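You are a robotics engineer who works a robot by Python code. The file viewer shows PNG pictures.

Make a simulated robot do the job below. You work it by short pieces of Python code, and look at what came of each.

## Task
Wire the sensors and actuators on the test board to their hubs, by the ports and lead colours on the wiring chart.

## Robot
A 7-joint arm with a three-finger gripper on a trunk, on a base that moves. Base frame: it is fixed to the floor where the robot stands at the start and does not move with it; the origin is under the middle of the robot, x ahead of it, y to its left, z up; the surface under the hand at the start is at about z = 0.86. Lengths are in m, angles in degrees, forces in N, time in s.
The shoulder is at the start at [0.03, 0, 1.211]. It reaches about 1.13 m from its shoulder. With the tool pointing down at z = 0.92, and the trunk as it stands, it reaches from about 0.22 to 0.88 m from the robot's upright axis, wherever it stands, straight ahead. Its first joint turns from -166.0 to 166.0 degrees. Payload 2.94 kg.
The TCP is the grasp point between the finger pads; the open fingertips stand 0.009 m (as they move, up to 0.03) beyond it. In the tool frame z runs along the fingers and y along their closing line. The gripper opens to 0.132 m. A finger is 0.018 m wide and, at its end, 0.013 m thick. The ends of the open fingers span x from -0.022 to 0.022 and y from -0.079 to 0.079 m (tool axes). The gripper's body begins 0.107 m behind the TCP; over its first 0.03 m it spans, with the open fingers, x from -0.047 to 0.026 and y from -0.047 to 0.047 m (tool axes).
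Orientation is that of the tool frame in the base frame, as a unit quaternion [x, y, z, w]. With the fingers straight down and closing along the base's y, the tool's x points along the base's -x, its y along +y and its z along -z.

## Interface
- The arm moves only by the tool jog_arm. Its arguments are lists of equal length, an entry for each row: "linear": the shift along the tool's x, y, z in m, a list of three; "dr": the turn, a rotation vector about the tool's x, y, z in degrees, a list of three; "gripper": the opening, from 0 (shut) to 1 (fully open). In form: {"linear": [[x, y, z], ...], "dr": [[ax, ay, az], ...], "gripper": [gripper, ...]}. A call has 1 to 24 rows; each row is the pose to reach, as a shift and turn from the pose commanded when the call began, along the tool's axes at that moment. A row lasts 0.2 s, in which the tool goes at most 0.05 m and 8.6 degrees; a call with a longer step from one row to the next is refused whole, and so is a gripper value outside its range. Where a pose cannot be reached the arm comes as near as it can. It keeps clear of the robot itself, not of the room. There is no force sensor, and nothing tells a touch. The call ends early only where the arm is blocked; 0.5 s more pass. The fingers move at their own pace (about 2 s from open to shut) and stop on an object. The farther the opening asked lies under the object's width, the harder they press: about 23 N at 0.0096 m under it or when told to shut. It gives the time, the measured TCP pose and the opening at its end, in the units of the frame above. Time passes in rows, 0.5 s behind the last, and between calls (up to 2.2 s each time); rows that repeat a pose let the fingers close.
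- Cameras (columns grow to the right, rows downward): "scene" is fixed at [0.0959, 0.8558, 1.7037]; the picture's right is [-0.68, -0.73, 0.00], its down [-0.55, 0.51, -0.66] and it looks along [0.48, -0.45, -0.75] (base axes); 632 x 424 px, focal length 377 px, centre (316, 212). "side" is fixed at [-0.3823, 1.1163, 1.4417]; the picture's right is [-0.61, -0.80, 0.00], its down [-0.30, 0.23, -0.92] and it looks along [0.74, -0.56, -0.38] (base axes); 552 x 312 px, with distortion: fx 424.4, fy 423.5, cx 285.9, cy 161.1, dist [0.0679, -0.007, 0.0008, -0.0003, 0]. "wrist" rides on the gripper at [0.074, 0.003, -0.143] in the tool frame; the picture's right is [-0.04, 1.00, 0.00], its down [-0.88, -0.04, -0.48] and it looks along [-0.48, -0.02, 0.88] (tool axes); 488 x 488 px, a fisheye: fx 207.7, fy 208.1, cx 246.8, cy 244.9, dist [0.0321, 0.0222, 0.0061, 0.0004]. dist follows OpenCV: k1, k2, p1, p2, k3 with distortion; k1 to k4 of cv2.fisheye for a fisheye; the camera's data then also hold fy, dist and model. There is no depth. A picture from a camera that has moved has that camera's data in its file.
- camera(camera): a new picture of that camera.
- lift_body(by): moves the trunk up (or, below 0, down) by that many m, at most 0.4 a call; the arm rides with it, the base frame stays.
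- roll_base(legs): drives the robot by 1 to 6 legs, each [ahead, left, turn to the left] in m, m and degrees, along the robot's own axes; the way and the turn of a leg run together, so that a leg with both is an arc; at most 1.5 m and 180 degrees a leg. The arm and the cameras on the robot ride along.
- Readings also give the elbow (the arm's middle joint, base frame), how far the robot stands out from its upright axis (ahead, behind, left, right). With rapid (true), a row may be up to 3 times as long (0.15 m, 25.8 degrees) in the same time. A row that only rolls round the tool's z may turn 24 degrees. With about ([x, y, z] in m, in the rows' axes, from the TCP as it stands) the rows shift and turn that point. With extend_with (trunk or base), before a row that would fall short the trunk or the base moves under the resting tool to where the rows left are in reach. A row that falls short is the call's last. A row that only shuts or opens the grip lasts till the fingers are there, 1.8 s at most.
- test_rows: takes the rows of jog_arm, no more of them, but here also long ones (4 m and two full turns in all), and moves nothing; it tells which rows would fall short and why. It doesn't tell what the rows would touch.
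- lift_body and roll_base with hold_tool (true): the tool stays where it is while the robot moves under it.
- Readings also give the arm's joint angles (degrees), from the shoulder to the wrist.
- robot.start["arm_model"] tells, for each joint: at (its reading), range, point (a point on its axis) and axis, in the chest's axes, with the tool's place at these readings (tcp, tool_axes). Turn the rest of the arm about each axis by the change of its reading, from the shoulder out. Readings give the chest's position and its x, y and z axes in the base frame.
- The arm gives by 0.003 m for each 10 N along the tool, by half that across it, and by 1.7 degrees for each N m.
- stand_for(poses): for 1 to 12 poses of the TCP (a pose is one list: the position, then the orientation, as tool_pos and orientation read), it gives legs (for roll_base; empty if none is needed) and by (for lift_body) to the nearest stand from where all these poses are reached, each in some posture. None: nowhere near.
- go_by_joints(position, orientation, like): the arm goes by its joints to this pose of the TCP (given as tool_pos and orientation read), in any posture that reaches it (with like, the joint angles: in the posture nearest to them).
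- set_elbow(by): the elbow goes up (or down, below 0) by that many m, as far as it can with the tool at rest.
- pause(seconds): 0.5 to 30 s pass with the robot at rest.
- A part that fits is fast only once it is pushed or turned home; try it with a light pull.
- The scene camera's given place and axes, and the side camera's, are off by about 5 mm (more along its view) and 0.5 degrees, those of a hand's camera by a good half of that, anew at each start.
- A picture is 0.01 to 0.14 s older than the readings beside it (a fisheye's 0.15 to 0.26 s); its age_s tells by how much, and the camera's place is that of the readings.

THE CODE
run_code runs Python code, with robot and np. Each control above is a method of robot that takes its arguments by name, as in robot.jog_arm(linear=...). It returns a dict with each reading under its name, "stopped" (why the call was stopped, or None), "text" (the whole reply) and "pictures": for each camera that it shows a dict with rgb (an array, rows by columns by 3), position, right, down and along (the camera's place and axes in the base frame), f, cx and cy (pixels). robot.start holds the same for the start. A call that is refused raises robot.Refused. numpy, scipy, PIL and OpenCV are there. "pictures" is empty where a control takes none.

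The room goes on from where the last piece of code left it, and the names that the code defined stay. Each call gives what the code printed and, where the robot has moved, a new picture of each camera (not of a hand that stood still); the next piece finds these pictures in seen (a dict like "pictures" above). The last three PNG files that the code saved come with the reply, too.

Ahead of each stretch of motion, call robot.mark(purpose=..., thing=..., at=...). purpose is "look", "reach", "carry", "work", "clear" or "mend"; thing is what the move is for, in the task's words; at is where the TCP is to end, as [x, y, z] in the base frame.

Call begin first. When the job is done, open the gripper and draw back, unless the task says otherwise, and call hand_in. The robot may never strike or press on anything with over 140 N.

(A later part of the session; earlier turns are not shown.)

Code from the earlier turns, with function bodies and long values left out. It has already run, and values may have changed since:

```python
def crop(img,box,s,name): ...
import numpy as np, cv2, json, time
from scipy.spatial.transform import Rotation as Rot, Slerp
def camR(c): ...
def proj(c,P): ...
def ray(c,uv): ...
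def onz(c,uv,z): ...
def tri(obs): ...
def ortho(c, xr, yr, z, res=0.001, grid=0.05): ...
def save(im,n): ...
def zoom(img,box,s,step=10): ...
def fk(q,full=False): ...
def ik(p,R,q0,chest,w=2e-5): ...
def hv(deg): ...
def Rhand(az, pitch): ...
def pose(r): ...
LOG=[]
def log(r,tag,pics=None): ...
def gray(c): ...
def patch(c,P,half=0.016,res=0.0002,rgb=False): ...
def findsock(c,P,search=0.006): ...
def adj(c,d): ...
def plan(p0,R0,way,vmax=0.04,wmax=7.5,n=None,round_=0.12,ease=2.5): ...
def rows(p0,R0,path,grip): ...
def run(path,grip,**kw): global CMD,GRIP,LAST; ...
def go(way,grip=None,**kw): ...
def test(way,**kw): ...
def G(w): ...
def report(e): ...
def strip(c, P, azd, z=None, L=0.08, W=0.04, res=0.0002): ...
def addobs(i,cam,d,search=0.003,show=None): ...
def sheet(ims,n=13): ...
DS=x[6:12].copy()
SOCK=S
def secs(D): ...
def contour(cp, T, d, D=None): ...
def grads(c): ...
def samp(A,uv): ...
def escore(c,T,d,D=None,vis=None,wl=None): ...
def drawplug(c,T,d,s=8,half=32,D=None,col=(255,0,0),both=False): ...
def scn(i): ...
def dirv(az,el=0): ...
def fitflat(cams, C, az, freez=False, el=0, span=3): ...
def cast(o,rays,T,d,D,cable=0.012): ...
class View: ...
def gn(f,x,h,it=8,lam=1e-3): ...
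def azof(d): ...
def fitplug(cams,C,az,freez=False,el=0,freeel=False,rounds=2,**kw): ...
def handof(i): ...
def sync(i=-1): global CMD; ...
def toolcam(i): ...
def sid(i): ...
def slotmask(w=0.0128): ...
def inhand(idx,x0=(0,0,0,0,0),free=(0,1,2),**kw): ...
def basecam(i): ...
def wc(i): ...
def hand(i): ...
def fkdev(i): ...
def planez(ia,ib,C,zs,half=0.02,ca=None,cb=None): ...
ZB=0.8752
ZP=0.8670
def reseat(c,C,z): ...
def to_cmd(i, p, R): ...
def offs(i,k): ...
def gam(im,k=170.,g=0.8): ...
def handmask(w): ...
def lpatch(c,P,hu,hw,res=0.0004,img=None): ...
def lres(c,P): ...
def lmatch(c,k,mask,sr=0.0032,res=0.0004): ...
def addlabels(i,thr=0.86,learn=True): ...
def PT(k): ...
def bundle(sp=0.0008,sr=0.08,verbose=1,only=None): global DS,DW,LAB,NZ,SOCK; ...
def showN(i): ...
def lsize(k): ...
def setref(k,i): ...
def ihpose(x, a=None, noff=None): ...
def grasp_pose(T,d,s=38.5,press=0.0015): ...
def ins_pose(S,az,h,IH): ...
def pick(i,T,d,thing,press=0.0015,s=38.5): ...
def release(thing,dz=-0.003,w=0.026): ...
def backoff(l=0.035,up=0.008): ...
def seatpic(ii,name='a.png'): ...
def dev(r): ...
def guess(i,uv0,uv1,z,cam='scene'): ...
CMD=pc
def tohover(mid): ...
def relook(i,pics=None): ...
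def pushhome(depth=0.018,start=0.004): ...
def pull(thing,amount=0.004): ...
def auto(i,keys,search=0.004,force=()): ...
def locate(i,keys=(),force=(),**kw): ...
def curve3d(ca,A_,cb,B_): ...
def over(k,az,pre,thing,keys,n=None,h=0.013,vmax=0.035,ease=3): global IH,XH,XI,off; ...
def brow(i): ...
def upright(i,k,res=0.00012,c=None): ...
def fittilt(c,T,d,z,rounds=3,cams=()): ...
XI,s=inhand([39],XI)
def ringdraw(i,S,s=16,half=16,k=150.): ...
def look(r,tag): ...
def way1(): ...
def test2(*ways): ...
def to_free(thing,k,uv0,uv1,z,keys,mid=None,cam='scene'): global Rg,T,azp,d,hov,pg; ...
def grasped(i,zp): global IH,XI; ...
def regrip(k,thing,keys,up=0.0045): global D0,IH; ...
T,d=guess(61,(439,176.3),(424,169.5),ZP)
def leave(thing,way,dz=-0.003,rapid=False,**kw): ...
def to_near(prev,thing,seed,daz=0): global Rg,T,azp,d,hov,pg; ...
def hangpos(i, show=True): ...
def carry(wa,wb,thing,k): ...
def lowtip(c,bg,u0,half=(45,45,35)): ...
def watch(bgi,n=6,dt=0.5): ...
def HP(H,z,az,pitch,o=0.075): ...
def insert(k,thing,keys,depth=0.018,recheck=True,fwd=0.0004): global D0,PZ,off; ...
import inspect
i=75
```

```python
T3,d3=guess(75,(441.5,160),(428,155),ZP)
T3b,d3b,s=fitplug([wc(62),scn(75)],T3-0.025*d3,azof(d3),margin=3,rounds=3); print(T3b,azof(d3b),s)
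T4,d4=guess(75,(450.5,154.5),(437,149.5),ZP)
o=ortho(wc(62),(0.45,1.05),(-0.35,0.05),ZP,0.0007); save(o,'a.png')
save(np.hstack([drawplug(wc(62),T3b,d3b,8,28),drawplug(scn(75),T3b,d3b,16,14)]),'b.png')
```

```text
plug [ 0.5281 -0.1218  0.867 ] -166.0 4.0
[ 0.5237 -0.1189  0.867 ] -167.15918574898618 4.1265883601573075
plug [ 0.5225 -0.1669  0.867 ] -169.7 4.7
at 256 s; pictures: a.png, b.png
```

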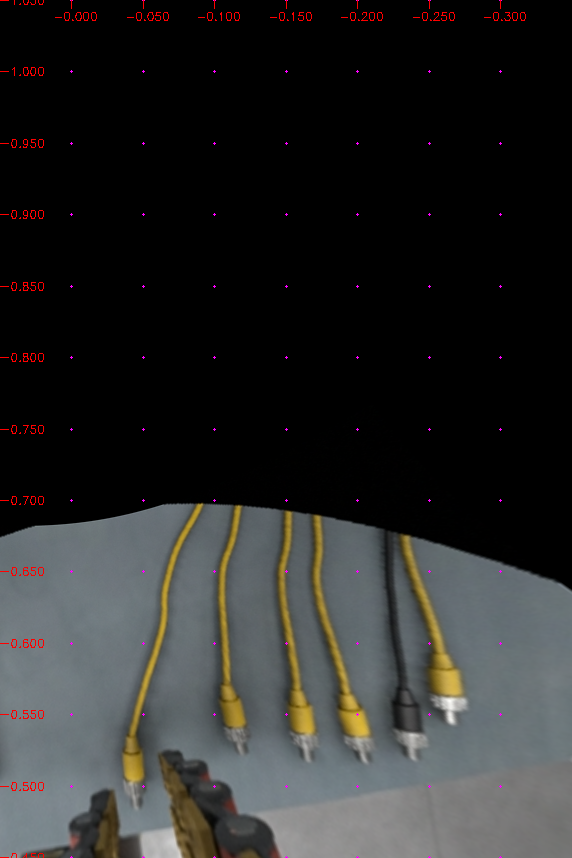

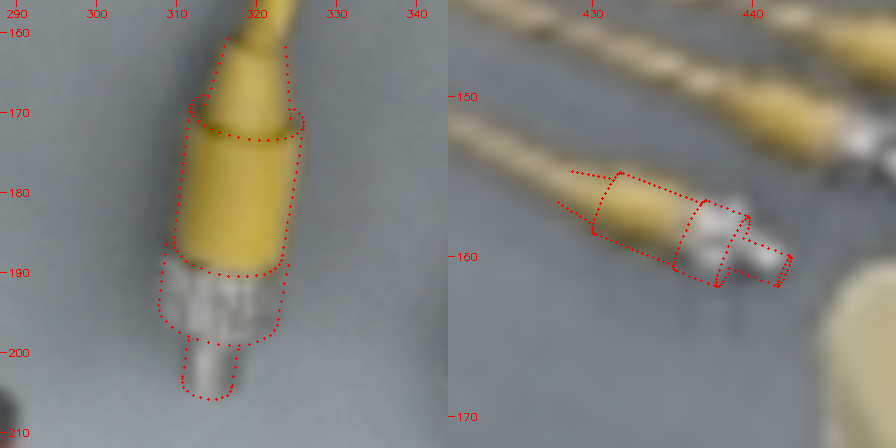

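```python
i=to_near('second yellow lead in X2','third yellow lead',(T3b,d3b))
```

```text
ik worst 0.0000 min [ -62.   -9.   14.   95. -107.   37.  -38.] max [ 34.  42.  36. 125.  -1.  72. 162.] step [ 7.  9.  8.  6. 18.  7. 17.]
pull lag [-3.91 -3.3  -0.59] hand rose 0.7 mm of 11.6
#76 hover near t=269 w=0.0274 J [34, 19, 35, 101, -11, 40, 162] read-cmd [-2.  -0.5 -0.3] rot [ 0.  -0.1 -0. ]
  N 76 [0.3 0.3 0.7] [ 0.01 -0.04  0.01] hand-cmd [-2.6 -1.  -0.6] n 1 med 0.03 []
[ 0.5241 -0.1193  0.867 ] -167.5 4.2
tilt -3.5 4.2
at 269 s; pictures: scene, wrist, side, a.png
```

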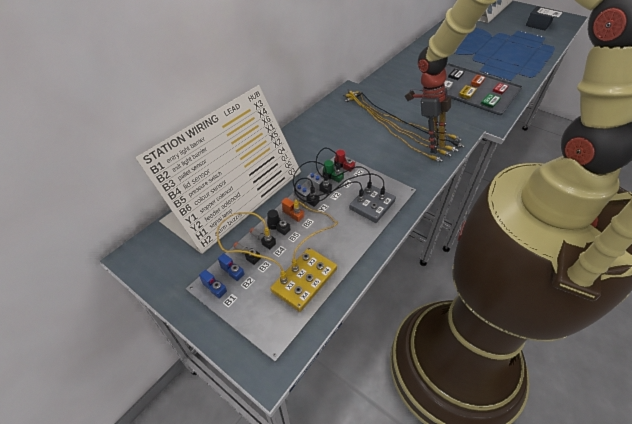

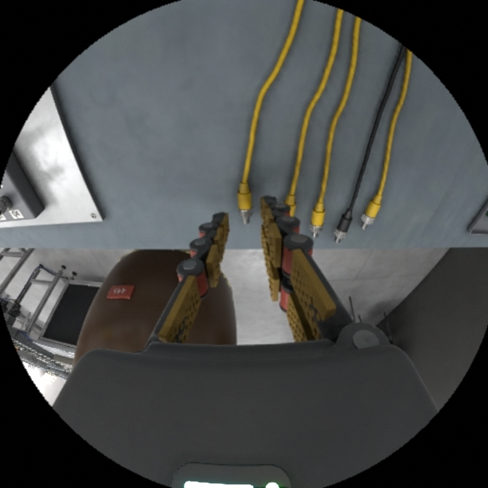

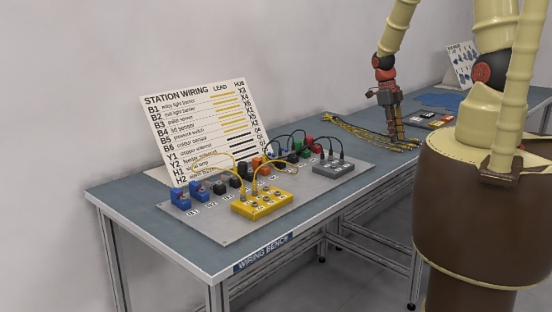

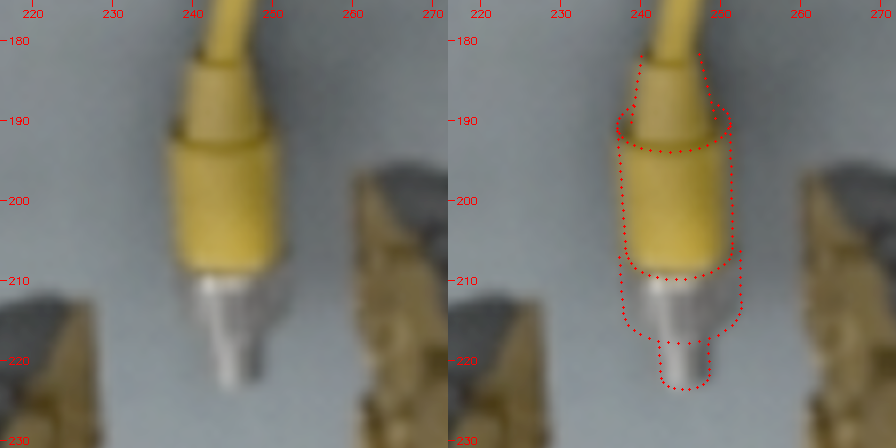

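```python
r=pick(i,T,d,'third yellow lead, near plug',s=39.8,press=0.0008)
i=look(r,'closed'); print(grasped(i,ZP))
save(gam(zoom(LOG[i]['pics']['scene']['rgb'],(335,80,405,130),12,10),200.),'c.png')
```

```text
#77 closed t=271 w=0.0124 J [34, 23, 37, 98, -12, 37, 164] read-cmd [-0.4 -0.2  0.7] rot [-0.1 -0.1  0.2]
in hand [40.56 -0.22 -1.1   0.    0.  ] 5.2 low corner z 0.8588 tip z-plane 0.5 mm
True
at 272 s; pictures: scene, wrist, side, g.png, c.png
```

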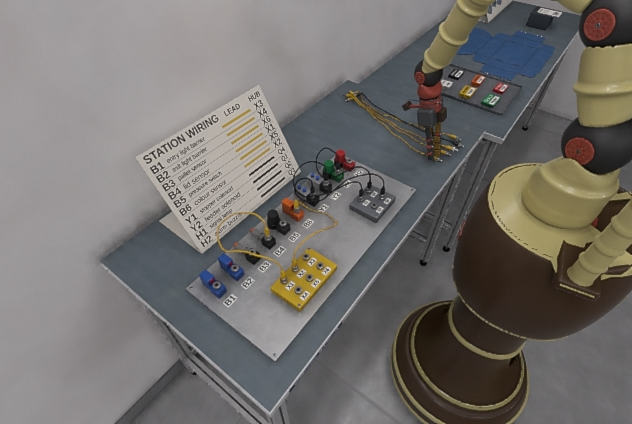

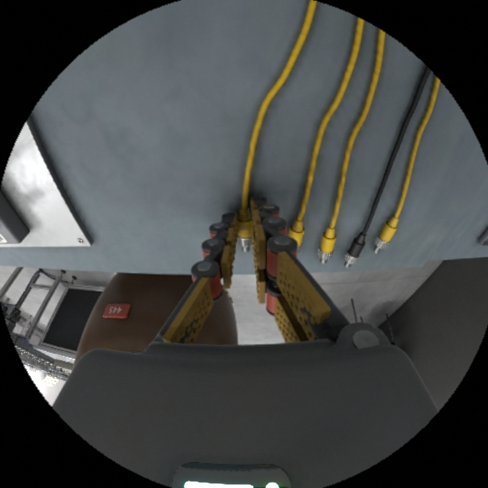

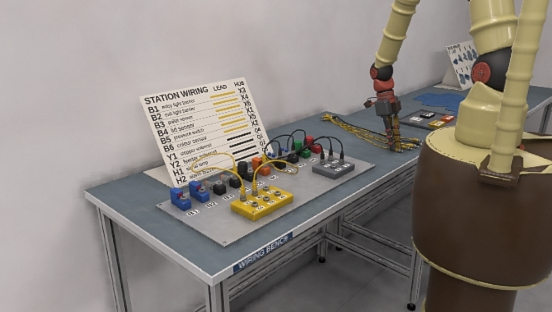

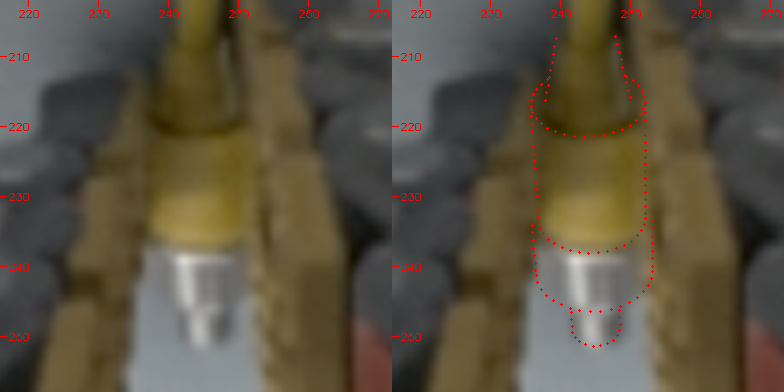

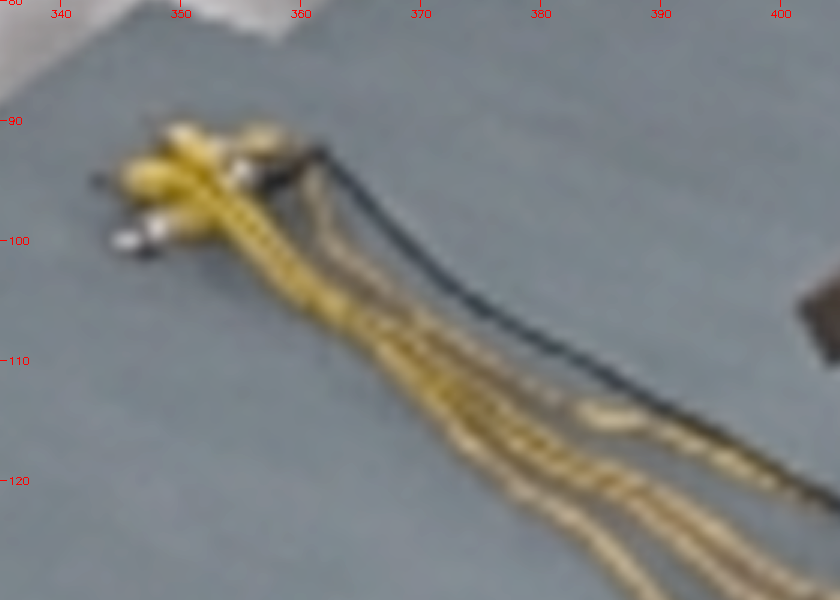

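```python
curve3d(scn(77),[(282,268),(275,260),(262,256),(245,252),(230,251),(221,247),(217,235),(222,220),(238,212),(255,214),(263,222)],sid(77),[(242,186),(238,176),(228,170),(214,167),(203,169),(195,172),(191,168),(196,160),(208,154),(222,153),(231,157),(234,165)])
print(onz(scn(77),np.array([[201,252.],[301,172]]),0.86))
print(LOG[48]['cmd'][0], azof(LOG[48]['cmd'][1][:,2]), np.degrees(np.arcsin(-LOG[48]['cmd'][1][2,2])))
save(np.hstack([LOG[j]['pics']['side']['rgb'][:,150:450] for j in (48,64,65)]),'a.png')
save(np.hstack([LOG[j]['pics']['wrist']['rgb'] for j in (48,65)]),'b.png')
save(np.hstack([zoom(LOG[j]['pics']['scene']['rgb'],(170,170,370,370),2.5) for j in (49,66)]),'c.png')
```

```text
(282, 268) []
(275, 260) [[0.533, 0.585, 0.97]]
(262, 256) [[0.554, 0.606, 0.985], [0.514, 0.629, 1.048]]
(245, 252) [[0.589, 0.628, 0.985], [0.551, 0.647, 1.042]]
(230, 251) [[0.63, 0.646, 0.966], [0.589, 0.663, 1.022]]
(221, 247) [[0.663, 0.652, 0.954], [0.636, 0.662, 0.99]]
(217, 235) [[0.716, 0.634, 0.937], [0.7, 0.639, 0.956]]
(222, 220) [[0.793, 0.578, 0.886], [0.733, 0.603, 0.957]]
(238, 212) [[0.779, 0.53, 0.895], [0.716, 0.562, 0.971]]
(255, 214) [[0.746, 0.496, 0.888], [0.678, 0.535, 0.973]]
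(263, 222) [[0.7, 0.501, 0.896], [0.644, 0.535, 0.971]]
[[0.7572 0.6758 0.86  ]
 [0.8135 0.2607 0.86  ]]
[0.368 0.692 1.385] -22.0 44.0
at 272 s; pictures: a.png, b.png, c.png
```

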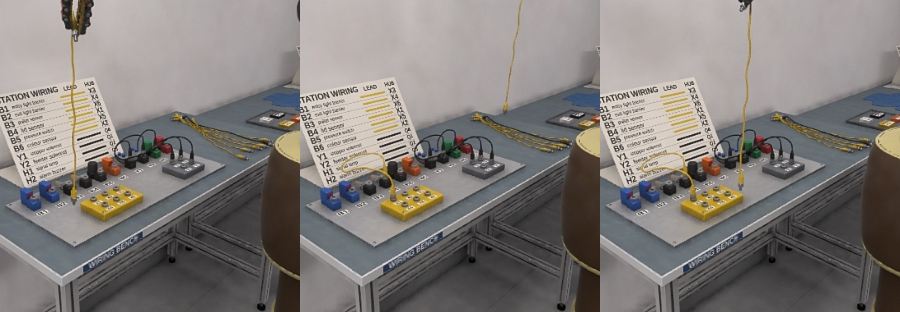

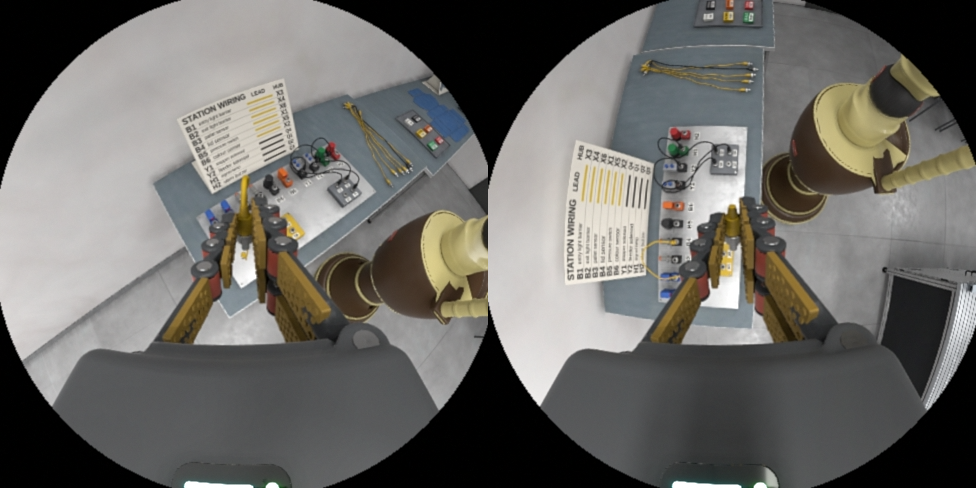

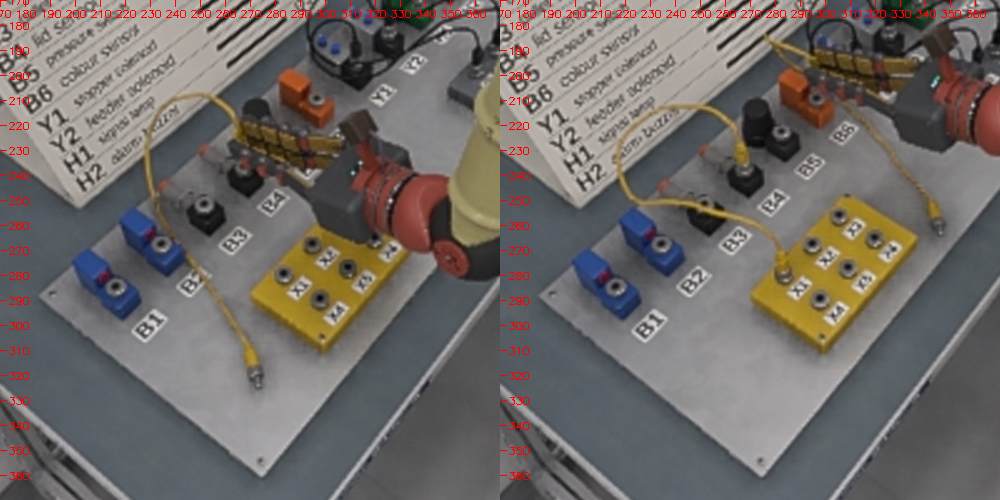

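```python
p0=CMD[0]; az0=azof(CMD[1][:,0]); print(p0,az0)
wa=[(p0+[0.003,0,0.05],az0+2,106),([0.60,-0.125,1.10],az0+15,100),([0.665,-0.15,1.27],50,92),HP([0.70,-0.075],1.40,95,92),HP([0.65,-0.02],1.50,145,98)]
wb=[HP([0.58,0.12],1.51,200,100,0.05),HP([0.50,0.32],1.505,255,85,0.05),HP([0.45,0.53],1.47,305,60,0.045),HP([0.44,0.672],1.41,338,44,0.045)]
print(test2(wa,wb))
for w,cur,kw in ((wa,CMD,dict(ease=2.5)),(wb,(wa[-1][0],Rhand(*wa[-1][1:])),dict(ease=6.9))):
    q=plan(*cur,w,n=24,tail=0,vmax=0.045,wmax=8.2,**kw); P=np.array([cur[0]]+[a[0] for a in q]); Rr=Rot.from_matrix([cur[1]]+[a[1] for a in q])
    print(np.linalg.norm(np.diff(P,axis=0),axis=1).max(), np.degrees((Rr[:-1].inv()*Rr[1:]).magnitude()).max())
    W=np.array([a[0]-a[1][:,2]*0.29 for a in q]); print('wrist-cam',np.linalg.norm(W-[0.096,0.856,1.70],axis=1).min())
```

```text
[ 0.5661 -0.1095  0.8931] 12.538676606336054
ik worst 0.0000 min [-65.  -2.  -1.  47. -45.  38. -79.] max [ 38.  40.  36. 102.   0. 114. 163.] step [ 8.  7.  4.  6.  8.  7. 15.]
True
0.042223792678265835 7.694113332492045
wrist-cam 1.0720734148677475
0.05364258358280031 11.857244031039501
wrist-cam 0.16616692484763496
at 272 s; pictures: none, as the robot has not moved
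```

```python
def carry(wa,wb,thing,k,ease=6.9):
    robot.mark(purpose='carry',thing=thing+' to '+k,at=(SOCK[k]+[-0.025,0,0.05]).tolist())
    r=go(wa,0.0,n=24,ease=2.5,tail=0,vmax=0.045,wmax=8.2)
    if r.get('bad'): return None
    i0=look(r,'lifted')
    save(np.hstack([LOG[i0]['pics']['scene']['rgb'][0:240,280:520],LOG[i0]['pics']['side']['rgb'][:240,250:480]]),'b.png')
    if r['width']<0.011: print('LOST'); return None
    # make sure that only one lead hangs and the rest stayed put
    a=LOG[i0]['pics']['side']['rgb'][120:160,380:430].astype(float); b=LOG[i0-1]['pics']['side']['rgb'][120:160,380:430].astype(float)
    r=run(plan(*CMD,wb,n=24,vmax=0.045,wmax=8.2,ease=ease,tail=0),0.0,rapid=True); i=look(r,'hanging'); hangpos(i); return i
robot.mark(purpose='carry',thing='third yellow lead to B1',at=(SOCK['B1']+[-0.025,0,0.05]).tolist())
r=go(wa,0.0,n=24,ease=2.5,tail=0,vmax=0.045,wmax=8.2)
i=look(r,'lifted')
save(zoom(LOG[i]['pics']['scene']['rgb'],(300,0,500,200),4),'a.png')
save(zoom(LOG[i]['pics']['side']['rgb'],(260,0,460,180),4),'b.png')
```

```text
#78 lifted t=277 w=0.0124 J [28, 10, 3, 69, -4, 92, 27] read-cmd [-0.6  1.2 -0.7] rot [0.2 0.2 0. ]
at 278 s; pictures: scene, wrist, side, a.png, b.png
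```

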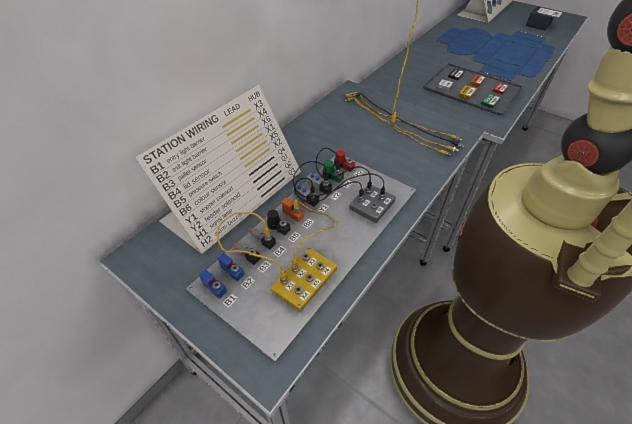

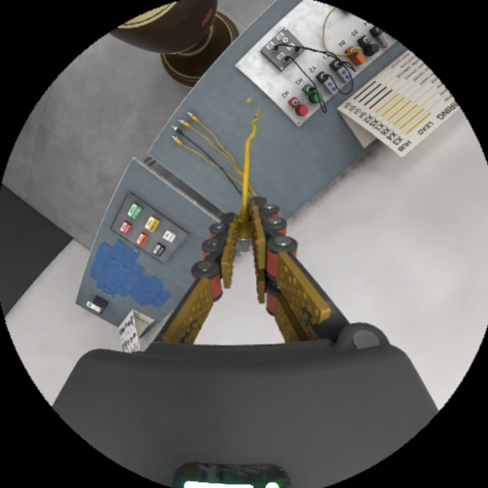

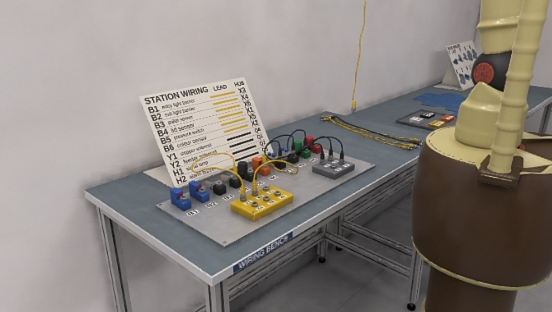

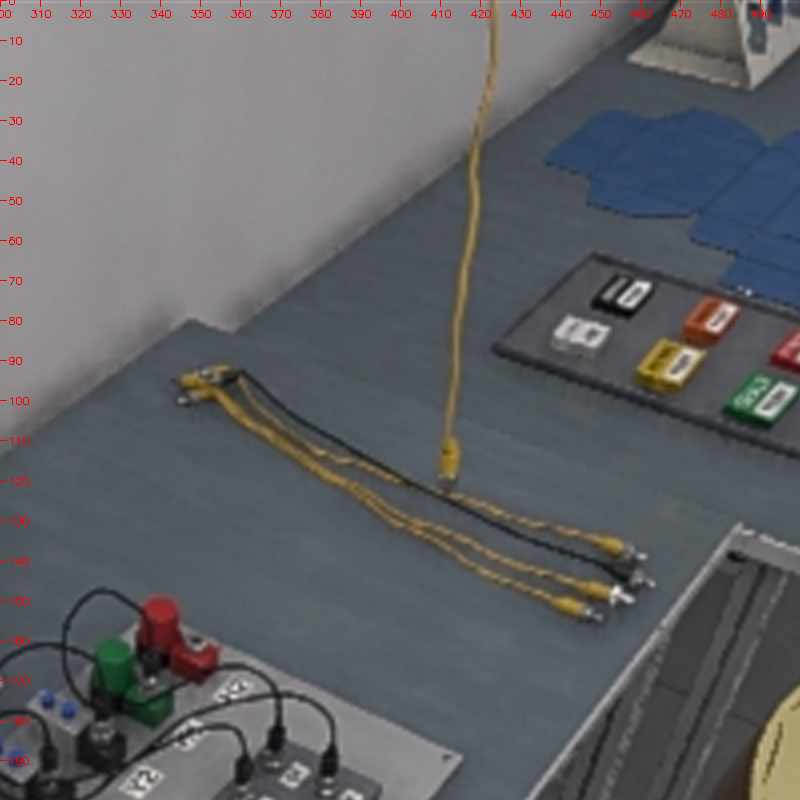

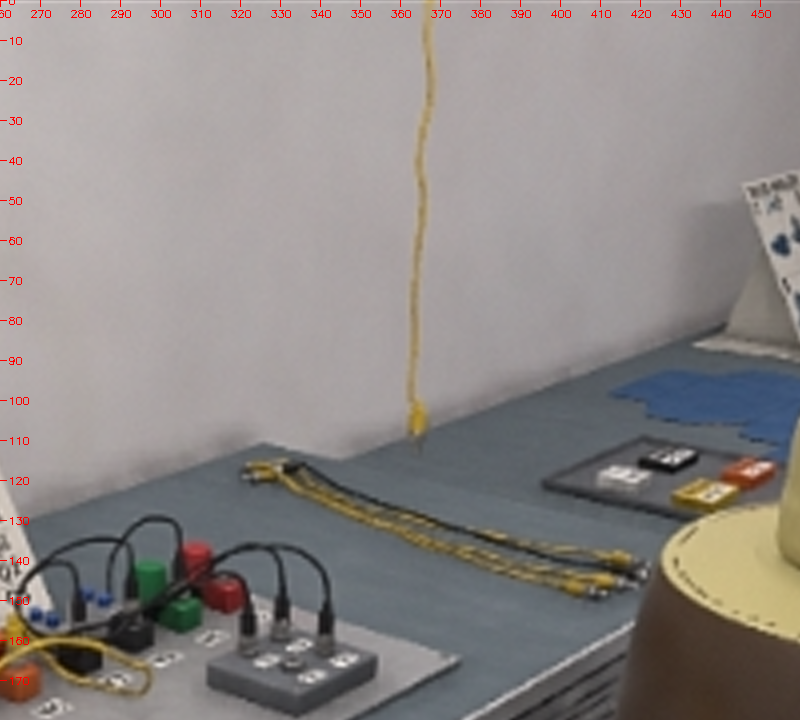

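```python
wb=[HP([0.58,0.12],1.51,200,100,0.06),HP([0.50,0.32],1.505,255,85,0.06),HP([0.45,0.53],1.47,305,60,0.06),HP([0.445,0.665],1.405,338,44,0.06)]
q=plan(*CMD,wb,n=24,vmax=0.045,wmax=8.2,ease=6.9,tail=0)
print('wrist-cam',np.linalg.norm(np.array([a[0]-a[1][:,2]*0.29 for a in q])-[0.096,0.856,1.70],axis=1).min())
r=run(q,0.0,rapid=True); i=look(r,'hanging'); hangpos(i)
print(CMD[0]); Pw=watch(77,1,0)
```

```text
wrist-cam 0.1640415120022315
#79 hanging t=286 w=0.0124 J [-66, 37, 3, 50, -44, 102, -77] read-cmd [-1.5  2.7 -1.1] rot [-0.2 -0.2 -0.2]
expected tip [0.4589 0.6594 0.945 ]
[0.3894 0.6875 1.405 ]
 [281.4 307. ] [235.1 199. ] [0.4365 0.6484 0.9563] 0.4
at 287 s; pictures: scene, wrist, side, h.png
```

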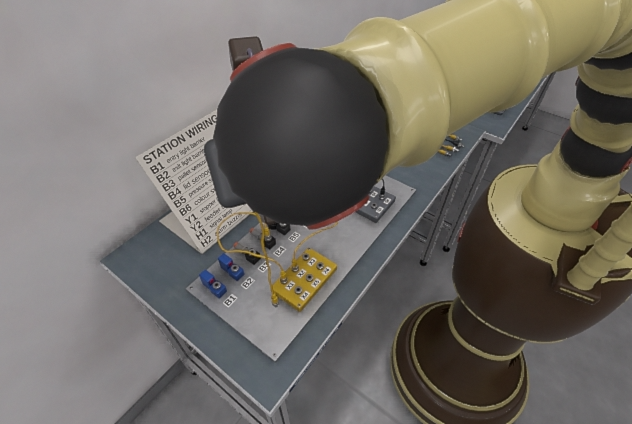

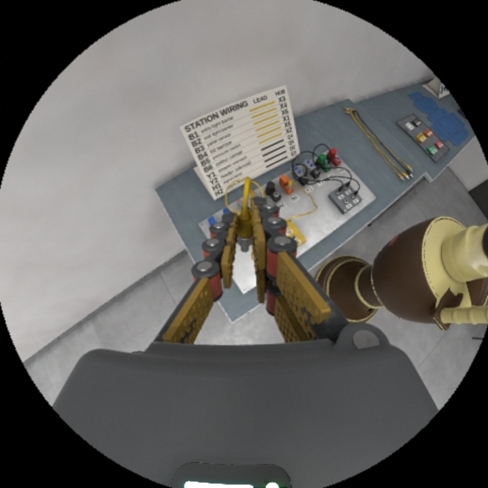

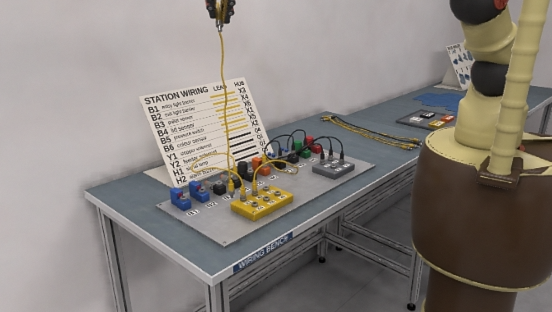

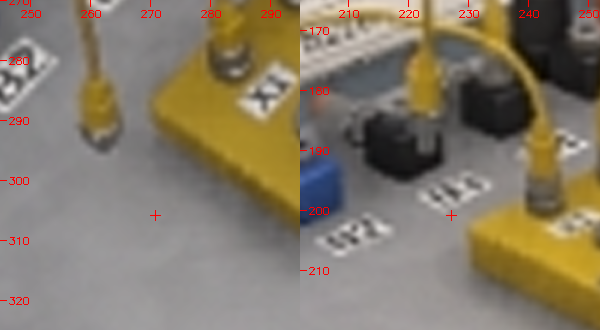

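```python
def watch2(bgi,n=8,o=0.06,hang=0.455):
    out=[]; H=np.r_[CMD[0][:2]+o*hv(azof(CMD[1][:,0]+CMD[1][:,2]))[:2],CMD[0][2]-hang]
    for j in range(n):
        ra=robot.camera(camera='scene'); rb=robot.camera(camera='side'); a=adj(ra['pictures']['scene'],DS); b=rb['pictures']['side']
        ua=lowtip(a,LOG[bgi]['pics']['scene'],proj(a,H)); ub=lowtip(b,LOG[bgi]['pics']['side'],proj(b,H))
        if ua is None or ub is None: print('none'); continue
        P,e=tri([(a,ua),(b,ub)]); Pa=onz(a,ua,H[2]); out.append(Pa); print(ra.get('clock'),ua.round(1),ub.round(1),P,Pa)
    out=np.array(out); print('mid',(out.max(0)+out.min(0))/2,'amp',(out.max(0)-out.min(0))/2); return out
Pw=watch2(77,8)
```

```text
None [273.2 286. ] [235.1 198. ] [0.5068 0.6132 0.9188] [0.4921 0.626  0.95  ]
None [279.5 305. ] [234. 195.] [0.4374 0.651  0.9677] [0.4455 0.6457 0.95  ]
None [273.8 298. ] [229. 192.] [0.4599 0.6506 0.967 ] [0.4674 0.6442 0.95  ]
None [266.6 297. ] [222.8 193. ] [0.4759 0.659  0.9604] [0.4803 0.6543 0.95  ]
None [264.7 303. ] [223.8 197. ] [0.4685 0.6656 0.9539] [0.4715 0.6665 0.95  ]
None [268.7 308. ] [231.4 198. ] [0.448  0.6625 0.9582] [0.4559 0.6675 0.95  ]
None [275.4 303. ] [231.8 196. ] [0.4504 0.6512 0.9597] [0.4553 0.6492 0.95  ]
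None [273.1 300. ] [230. 195.] [0.4604 0.6503 0.9581] [0.4645 0.6483 0.95  ]
mid [0.4688 0.6467 0.95  ] amp [0.0233 0.0207 0.    ]
at 291 s; pictures: none, as the robot has not moved
```

```python
wl=[(np.array([0.368,0.706,1.315]),-22,44),HP([0.52,0.668],1.235,-20,36),HP([0.635,0.675],1.09,-12,22)]
ph,Rh=ins_pose(SOCK['B1'],-5,0.013,ihpose(XI*[1,1,0.5,0,0]))
way=wl+[(ph+[0,0,0.05],Rh),(ph,Rh)]
ok=test2(way); print(len(plan(*CMD,way,vmax=0.035,ease=3)),ph)
if ok: i=over('B1',-5,wl,'third yellow lead',['B2','B3','B5','X4','X5'],n=24,ease=3)
```

```text
ik worst 0.0000 min [-67.  37.   4.  51. -86.  72. -76.] max [-56.  62.  24.  63. -43. 101. -43.] step [ 3.  7.  4.  4. 10.  6.  6.]
20 [0.5889 0.7122 0.9569]
#80 over B1 t=297 w=0.0124 J [-56, 60, 24, 55, -86, 72, -42] read-cmd [-2.7 -0.8 -0.6] rot [-0.1 -0.2  0. ]
  N 80 [0.1 0.5 1.2] [-0.11 -0.15 -0.03] hand-cmd [-2.  -1.4 -1.6] n 11 med 0.08 []
in hand now [40.81  1.43 -1.78  0.    0.  ] 5.0 at grip [40.56 -0.22 -1.1   0.    0.  ]
tip - B1 (mm) [-0.42 -1.9  11.09] axis [-0.    0.02 -1.  ]
at 297 s; pictures: scene, wrist, side, a.png
```

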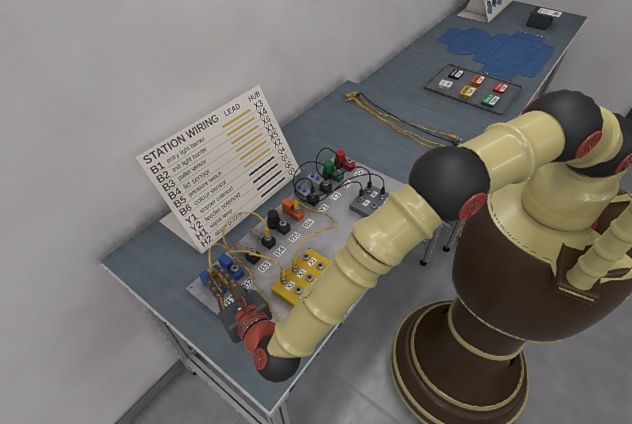

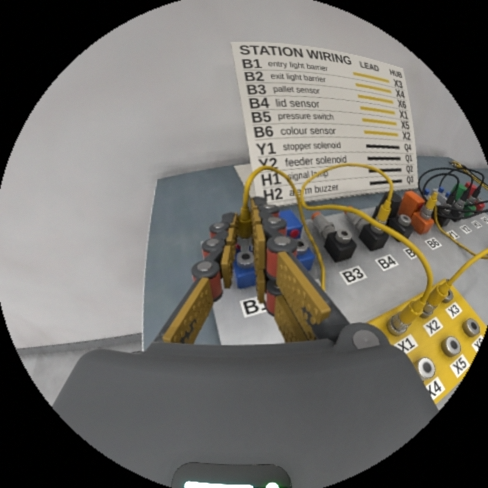

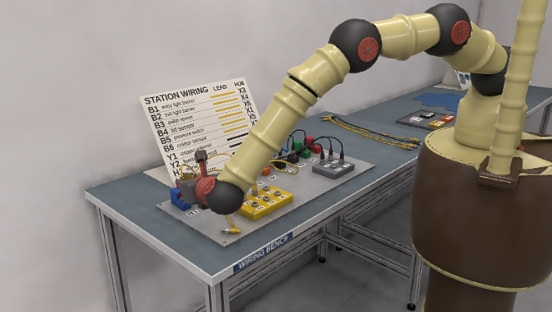

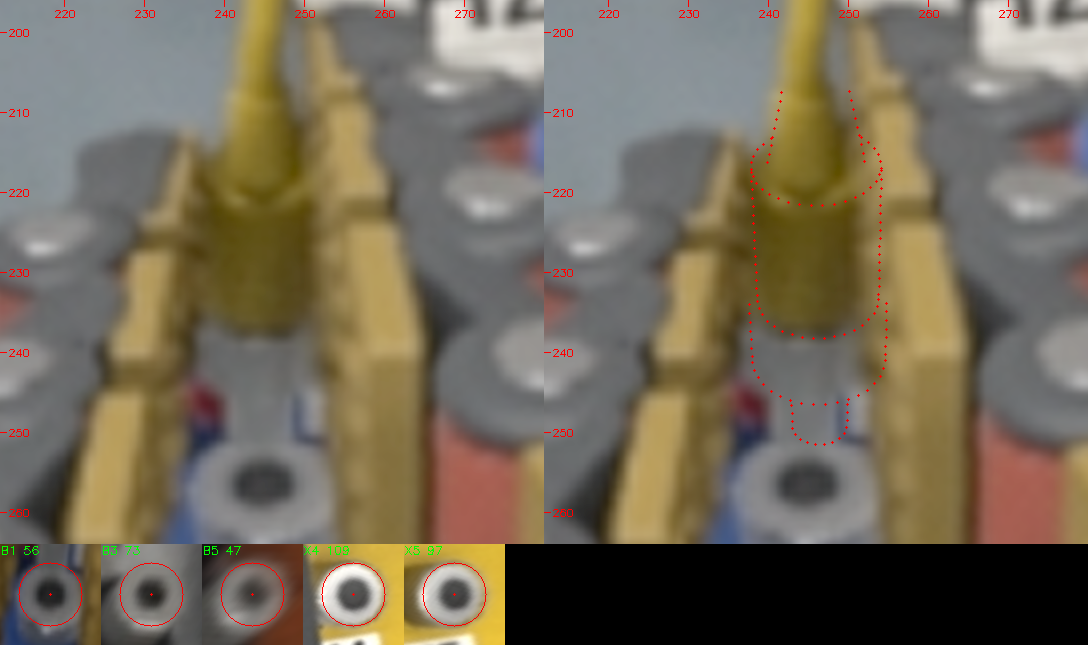

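```python
IH=ihpose([40.7,-0.2,-0.6,0,0]); off=offs(i,'B1')
save(drawplug(toolcam(i),*IH,10,28,both=True),'a.png')
save(np.hstack([gam(zoom(LOG[i]['pics']['side']['rgb'],(200,190,270,250),8,10),230.),gam(zoom(LOG[i]['pics']['scene']['rgb'],(240,300,310,360),8,10),230.)]),'b.png')
```

```text
tip - B1 (mm) [-0.33 -0.93 11.17] axis [-0.002 -0.001 -1.   ]
at 297 s; pictures: a.png, b.png
```

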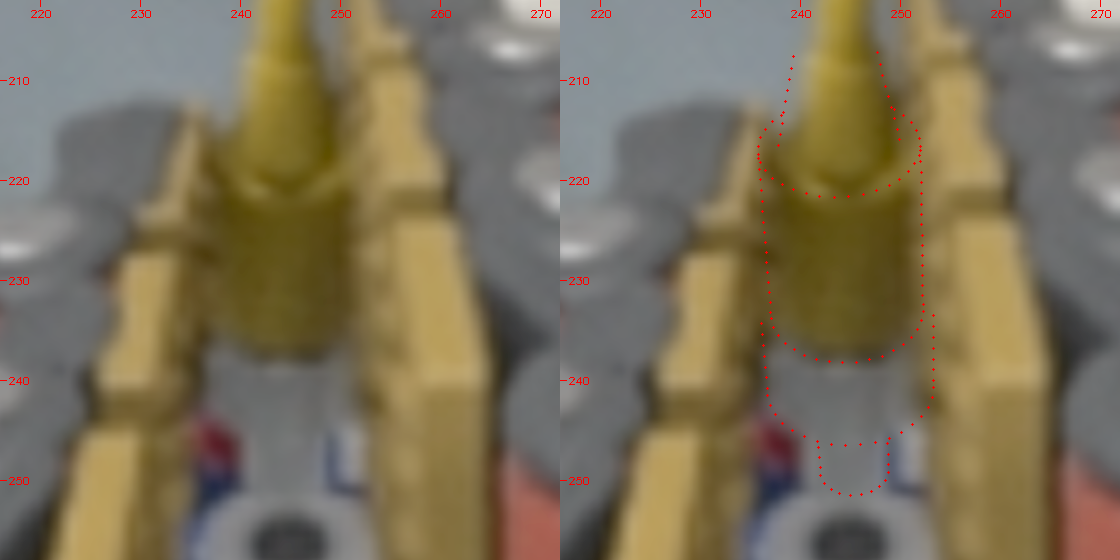

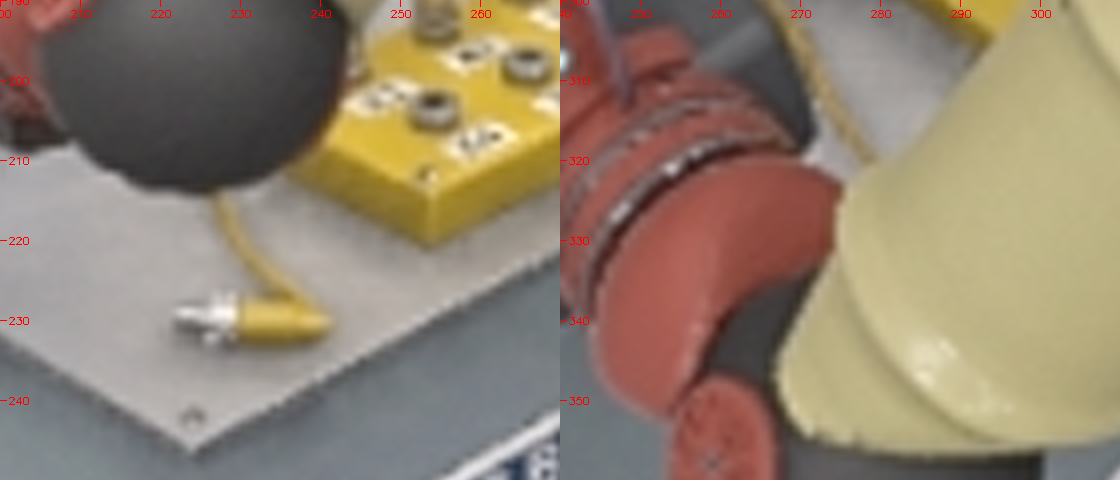

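```python
IH=ihpose([40.7,-0.2,-1.2,0,0]); off=offs(i,'B1')
print(insert('B1','third yellow lead',['B3','B5','X4','X5']))
```

```text
tip - B1 (mm) [-0.3  -0.6  11.17] axis [-0.001  0.01  -1.   ]
#81 low B1 t=298 w=0.0124 J [-56, 61, 24, 55, -86, 72, -42] read-cmd [-3.4 -0.7 -0.9] rot [-0.1 -0.3  0. ]
tip - B1 (mm) [0.61 0.02 3.59] axis [-0.    0.01 -1.  ]
#82 entry B1 t=300 w=0.0124 J [-56, 62, 24, 54, -87, 72, -42] read-cmd [-2.7 -1.5 -0.1] rot [-0.2 -0.   0.1]
tip - B1 (mm) [ 0.63 -0.75 -3.25] axis [ 0.004  0.01  -1.   ]
entry lag [0.05 0.59 0.23] slip px -0.3
push lag [3.25 5.39 0.64]
#83 home B1 t=302 w=0.0124 J [-56, 64, 24, 52, -86, 73, -42] read-cmd [-3.3 -1.3  4.8] rot [-0.3  0.6 -0. ]
  N 83 [-0.3  0.   1. ] [-0.12 -0.14 -0.05] hand-cmd [-2.3 -1.4  4.2] n 9 med 0.09 []
tip - B1 (mm) [  0.61  -0.37 -11.51] axis [ 0.014  0.006 -1.   ]
slip px -0.3
True
at 302 s; pictures: scene, wrist, side, a.png
```

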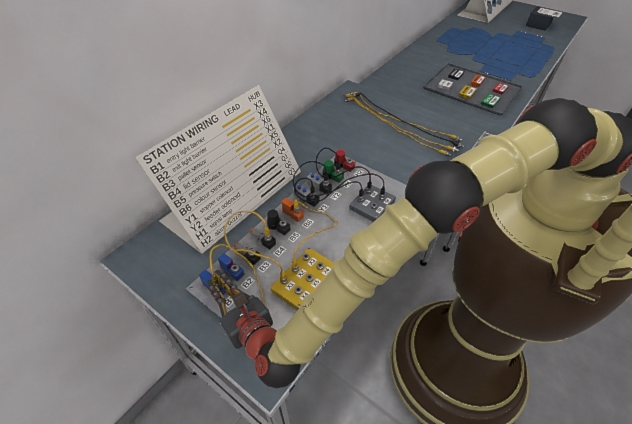

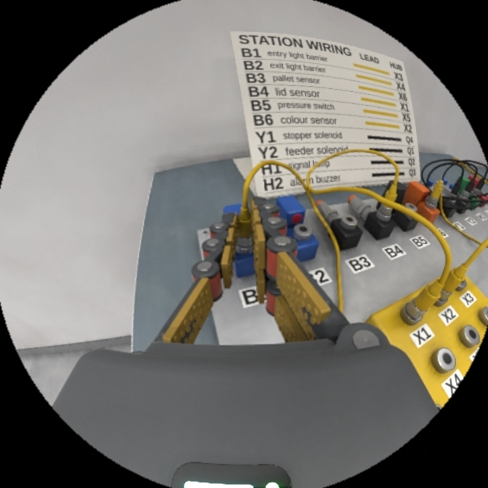

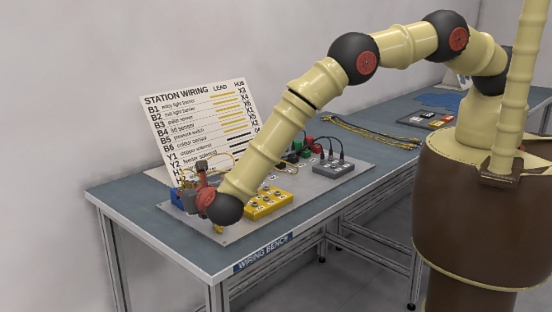

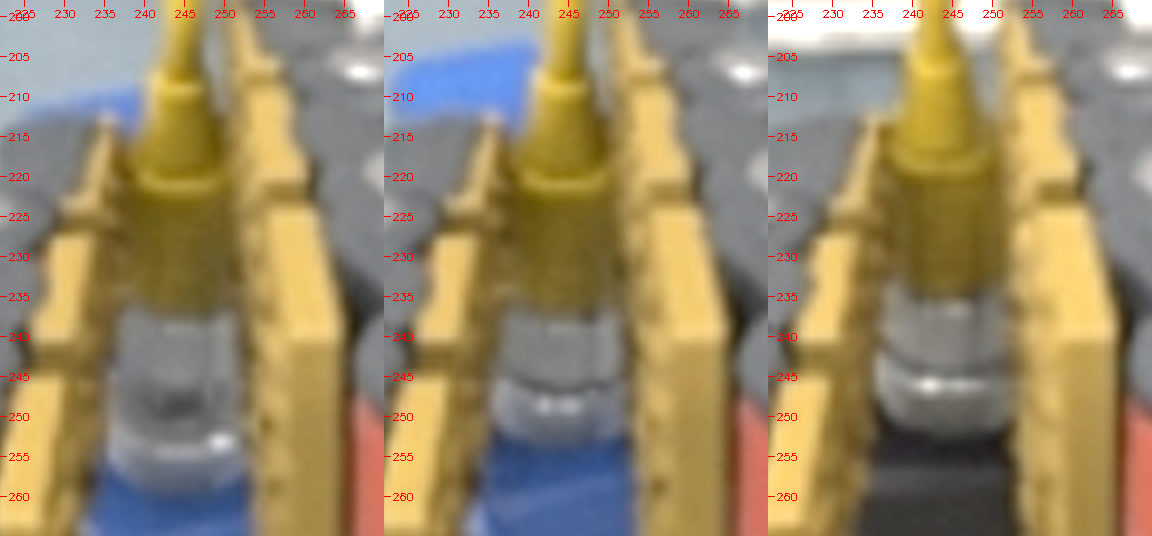

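```python
i=len(LOG)-1
save(np.hstack([gam(zoom(LOG[j]['pics']['side']['rgb'],(195,200,255,255),6,10),230.) for j in (81,82,83)]),'a.png')
save(gam(zoom(LOG[i]['pics']['scene']['rgb'],(185,200,345,380),5,10),230.),'b.png')
print(onz(sid(80),np.array([[222,229.7],[241,230.3]]),ZB))
```

```text
[[0.4499 0.6836 0.8752]
 [0.4184 0.6474 0.8752]]
at 302 s; pictures: a.png, b.png
```

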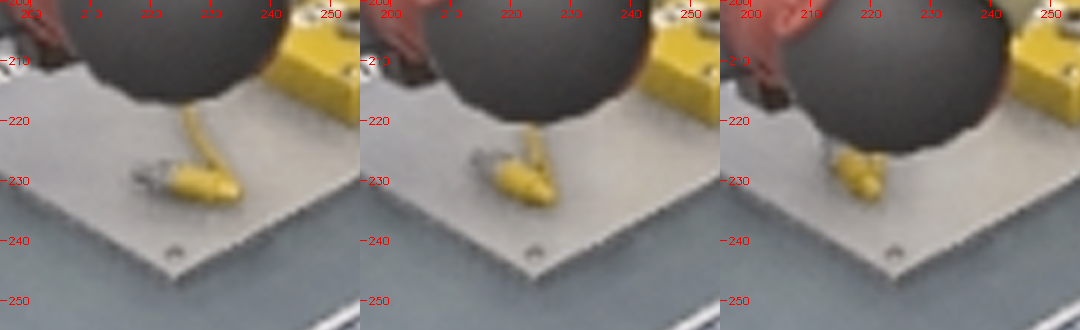

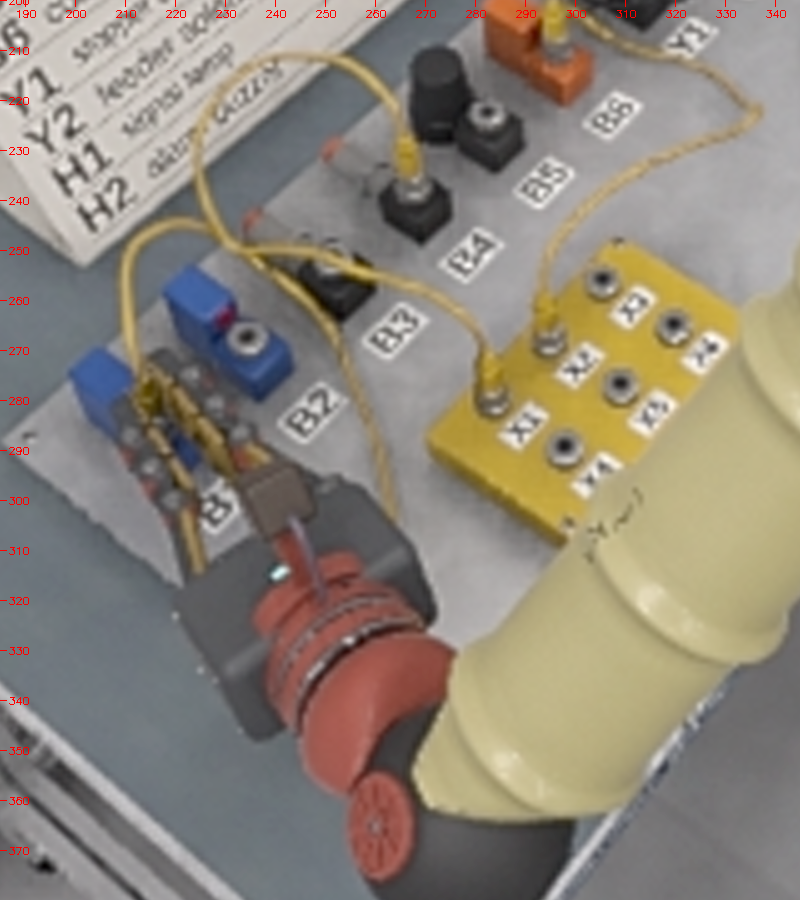

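```python
ims=[]
for j in (72,80,83):
    u=proj(wc(j),SOCK['B6']+[0,0,0.04]); ims.append(cv2.resize(gam(zoom(LOG[j]['pics']['wrist']['rgb'],(int(u[0])-30,int(u[1])-35,int(u[0])+40,int(u[1])+35),6,10),230.),(400,400)))
save(np.hstack(ims),'a.png')
save(np.hstack([gam(zoom(LOG[j]['pics']['wrist']['rgb'],(215,150,275,260),4,10),230.) for j in (47,48,64,65,66)]),'b.png')
save(np.hstack([gam(zoom(LOG[j]['pics']['side']['rgb'],b,6,10),230.) for j,b in ((78,(345,85,385,125)),(79,(203,160,243,200)),(65,(275,160,315,200)),(48,(205,172,245,212)))]),'c.png')
```

```text
at 302 s; pictures: a.png, b.png, c.png
```

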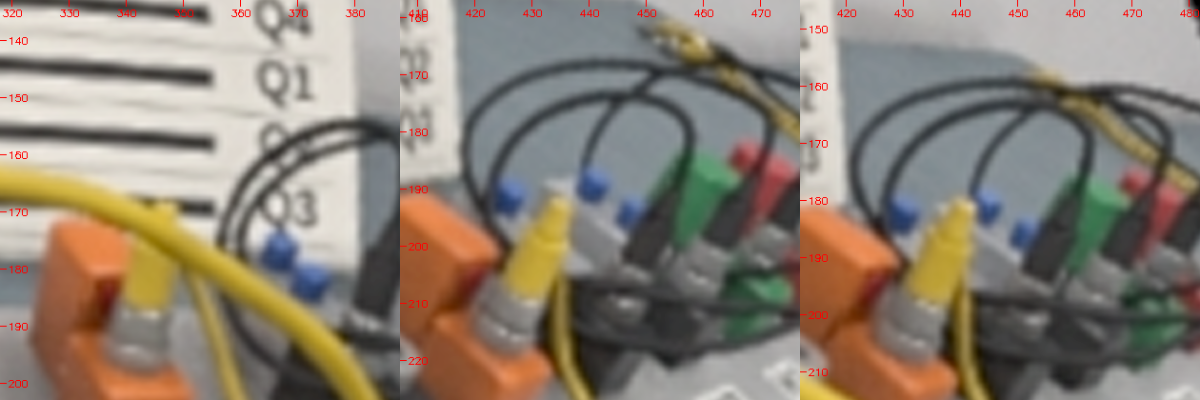

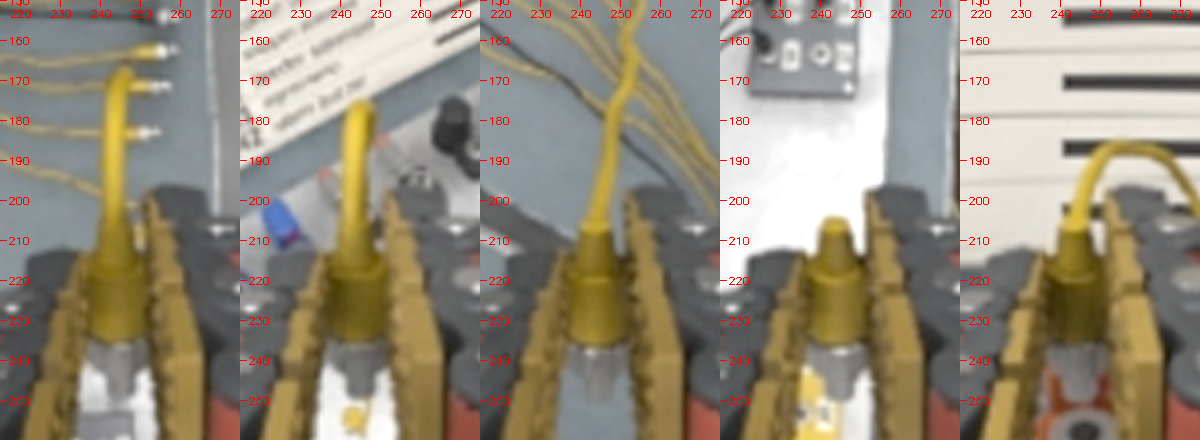

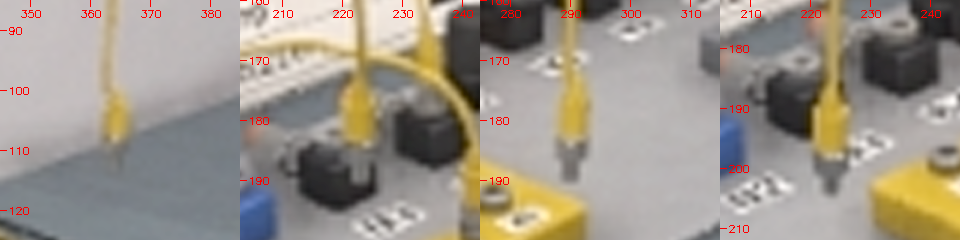

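```python
print(onz(sid(83),np.array([[220,232.5],[213,224.5],[221,225]]),ZB))
p=CMD[0]
way=[backoff(),([0.535,0.712,1.05],-25,42),([0.48,0.695,1.06],-95,85),([0.462,0.685,0.985],-160,104)]
print(test2(way), len(plan(*CMD,way,vmax=0.04,wmax=9.5,ease=2,tail=3)))
```

```text
[[0.4414 0.694  0.8752]
 [0.4862 0.6894 0.8752]
 [0.4715 0.6744 0.8752]]
ik worst 0.0000 min [-58.  33.  11.  45. -86.  40. -59.] max [-44.  65.  29.  69.  -2.  82.  60.] step [ 2.  5.  5.  5. 17.  8. 20.]
True 23
at 302 s; pictures: none, as the robot has not moved
```

```python
if pull('third yellow lead in B1'):
    way=[backoff(),([0.535,0.712,1.05],-25,42),([0.485,0.70,1.06],-95,85),([0.465,0.69,0.98],-165,104)]
    r=leave('third yellow lead in B1',way,vmax=0.04,wmax=9.5,ease=2,tail=2,n=22,rapid=True)
    i=look(r,'above free'); locate(i,['X4','X5','X6'])
    save(gam(zoom(LOG[i]['pics']['wrist']['rgb'],(180,130,320,280),6,10),230.),'a.png')
```

```text
pull lag [-3.54 -3.6  -0.1 ] hand rose 0.4 mm of 9.4
#84 above free t=309 w=0.0279 J [-49, 34, 29, 68, -17, 42, 66] read-cmd [-2.3 -0.8  0.1] rot [ 0.3  0.1 -0.1]
  N 84 [-0.   0.4  0.1] [-0.03  0.02 -0.04] hand-cmd [-1.9 -0.8  0.2] n 12 med 0.07 []
at 309 s; pictures: scene, wrist, side, a.png
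```

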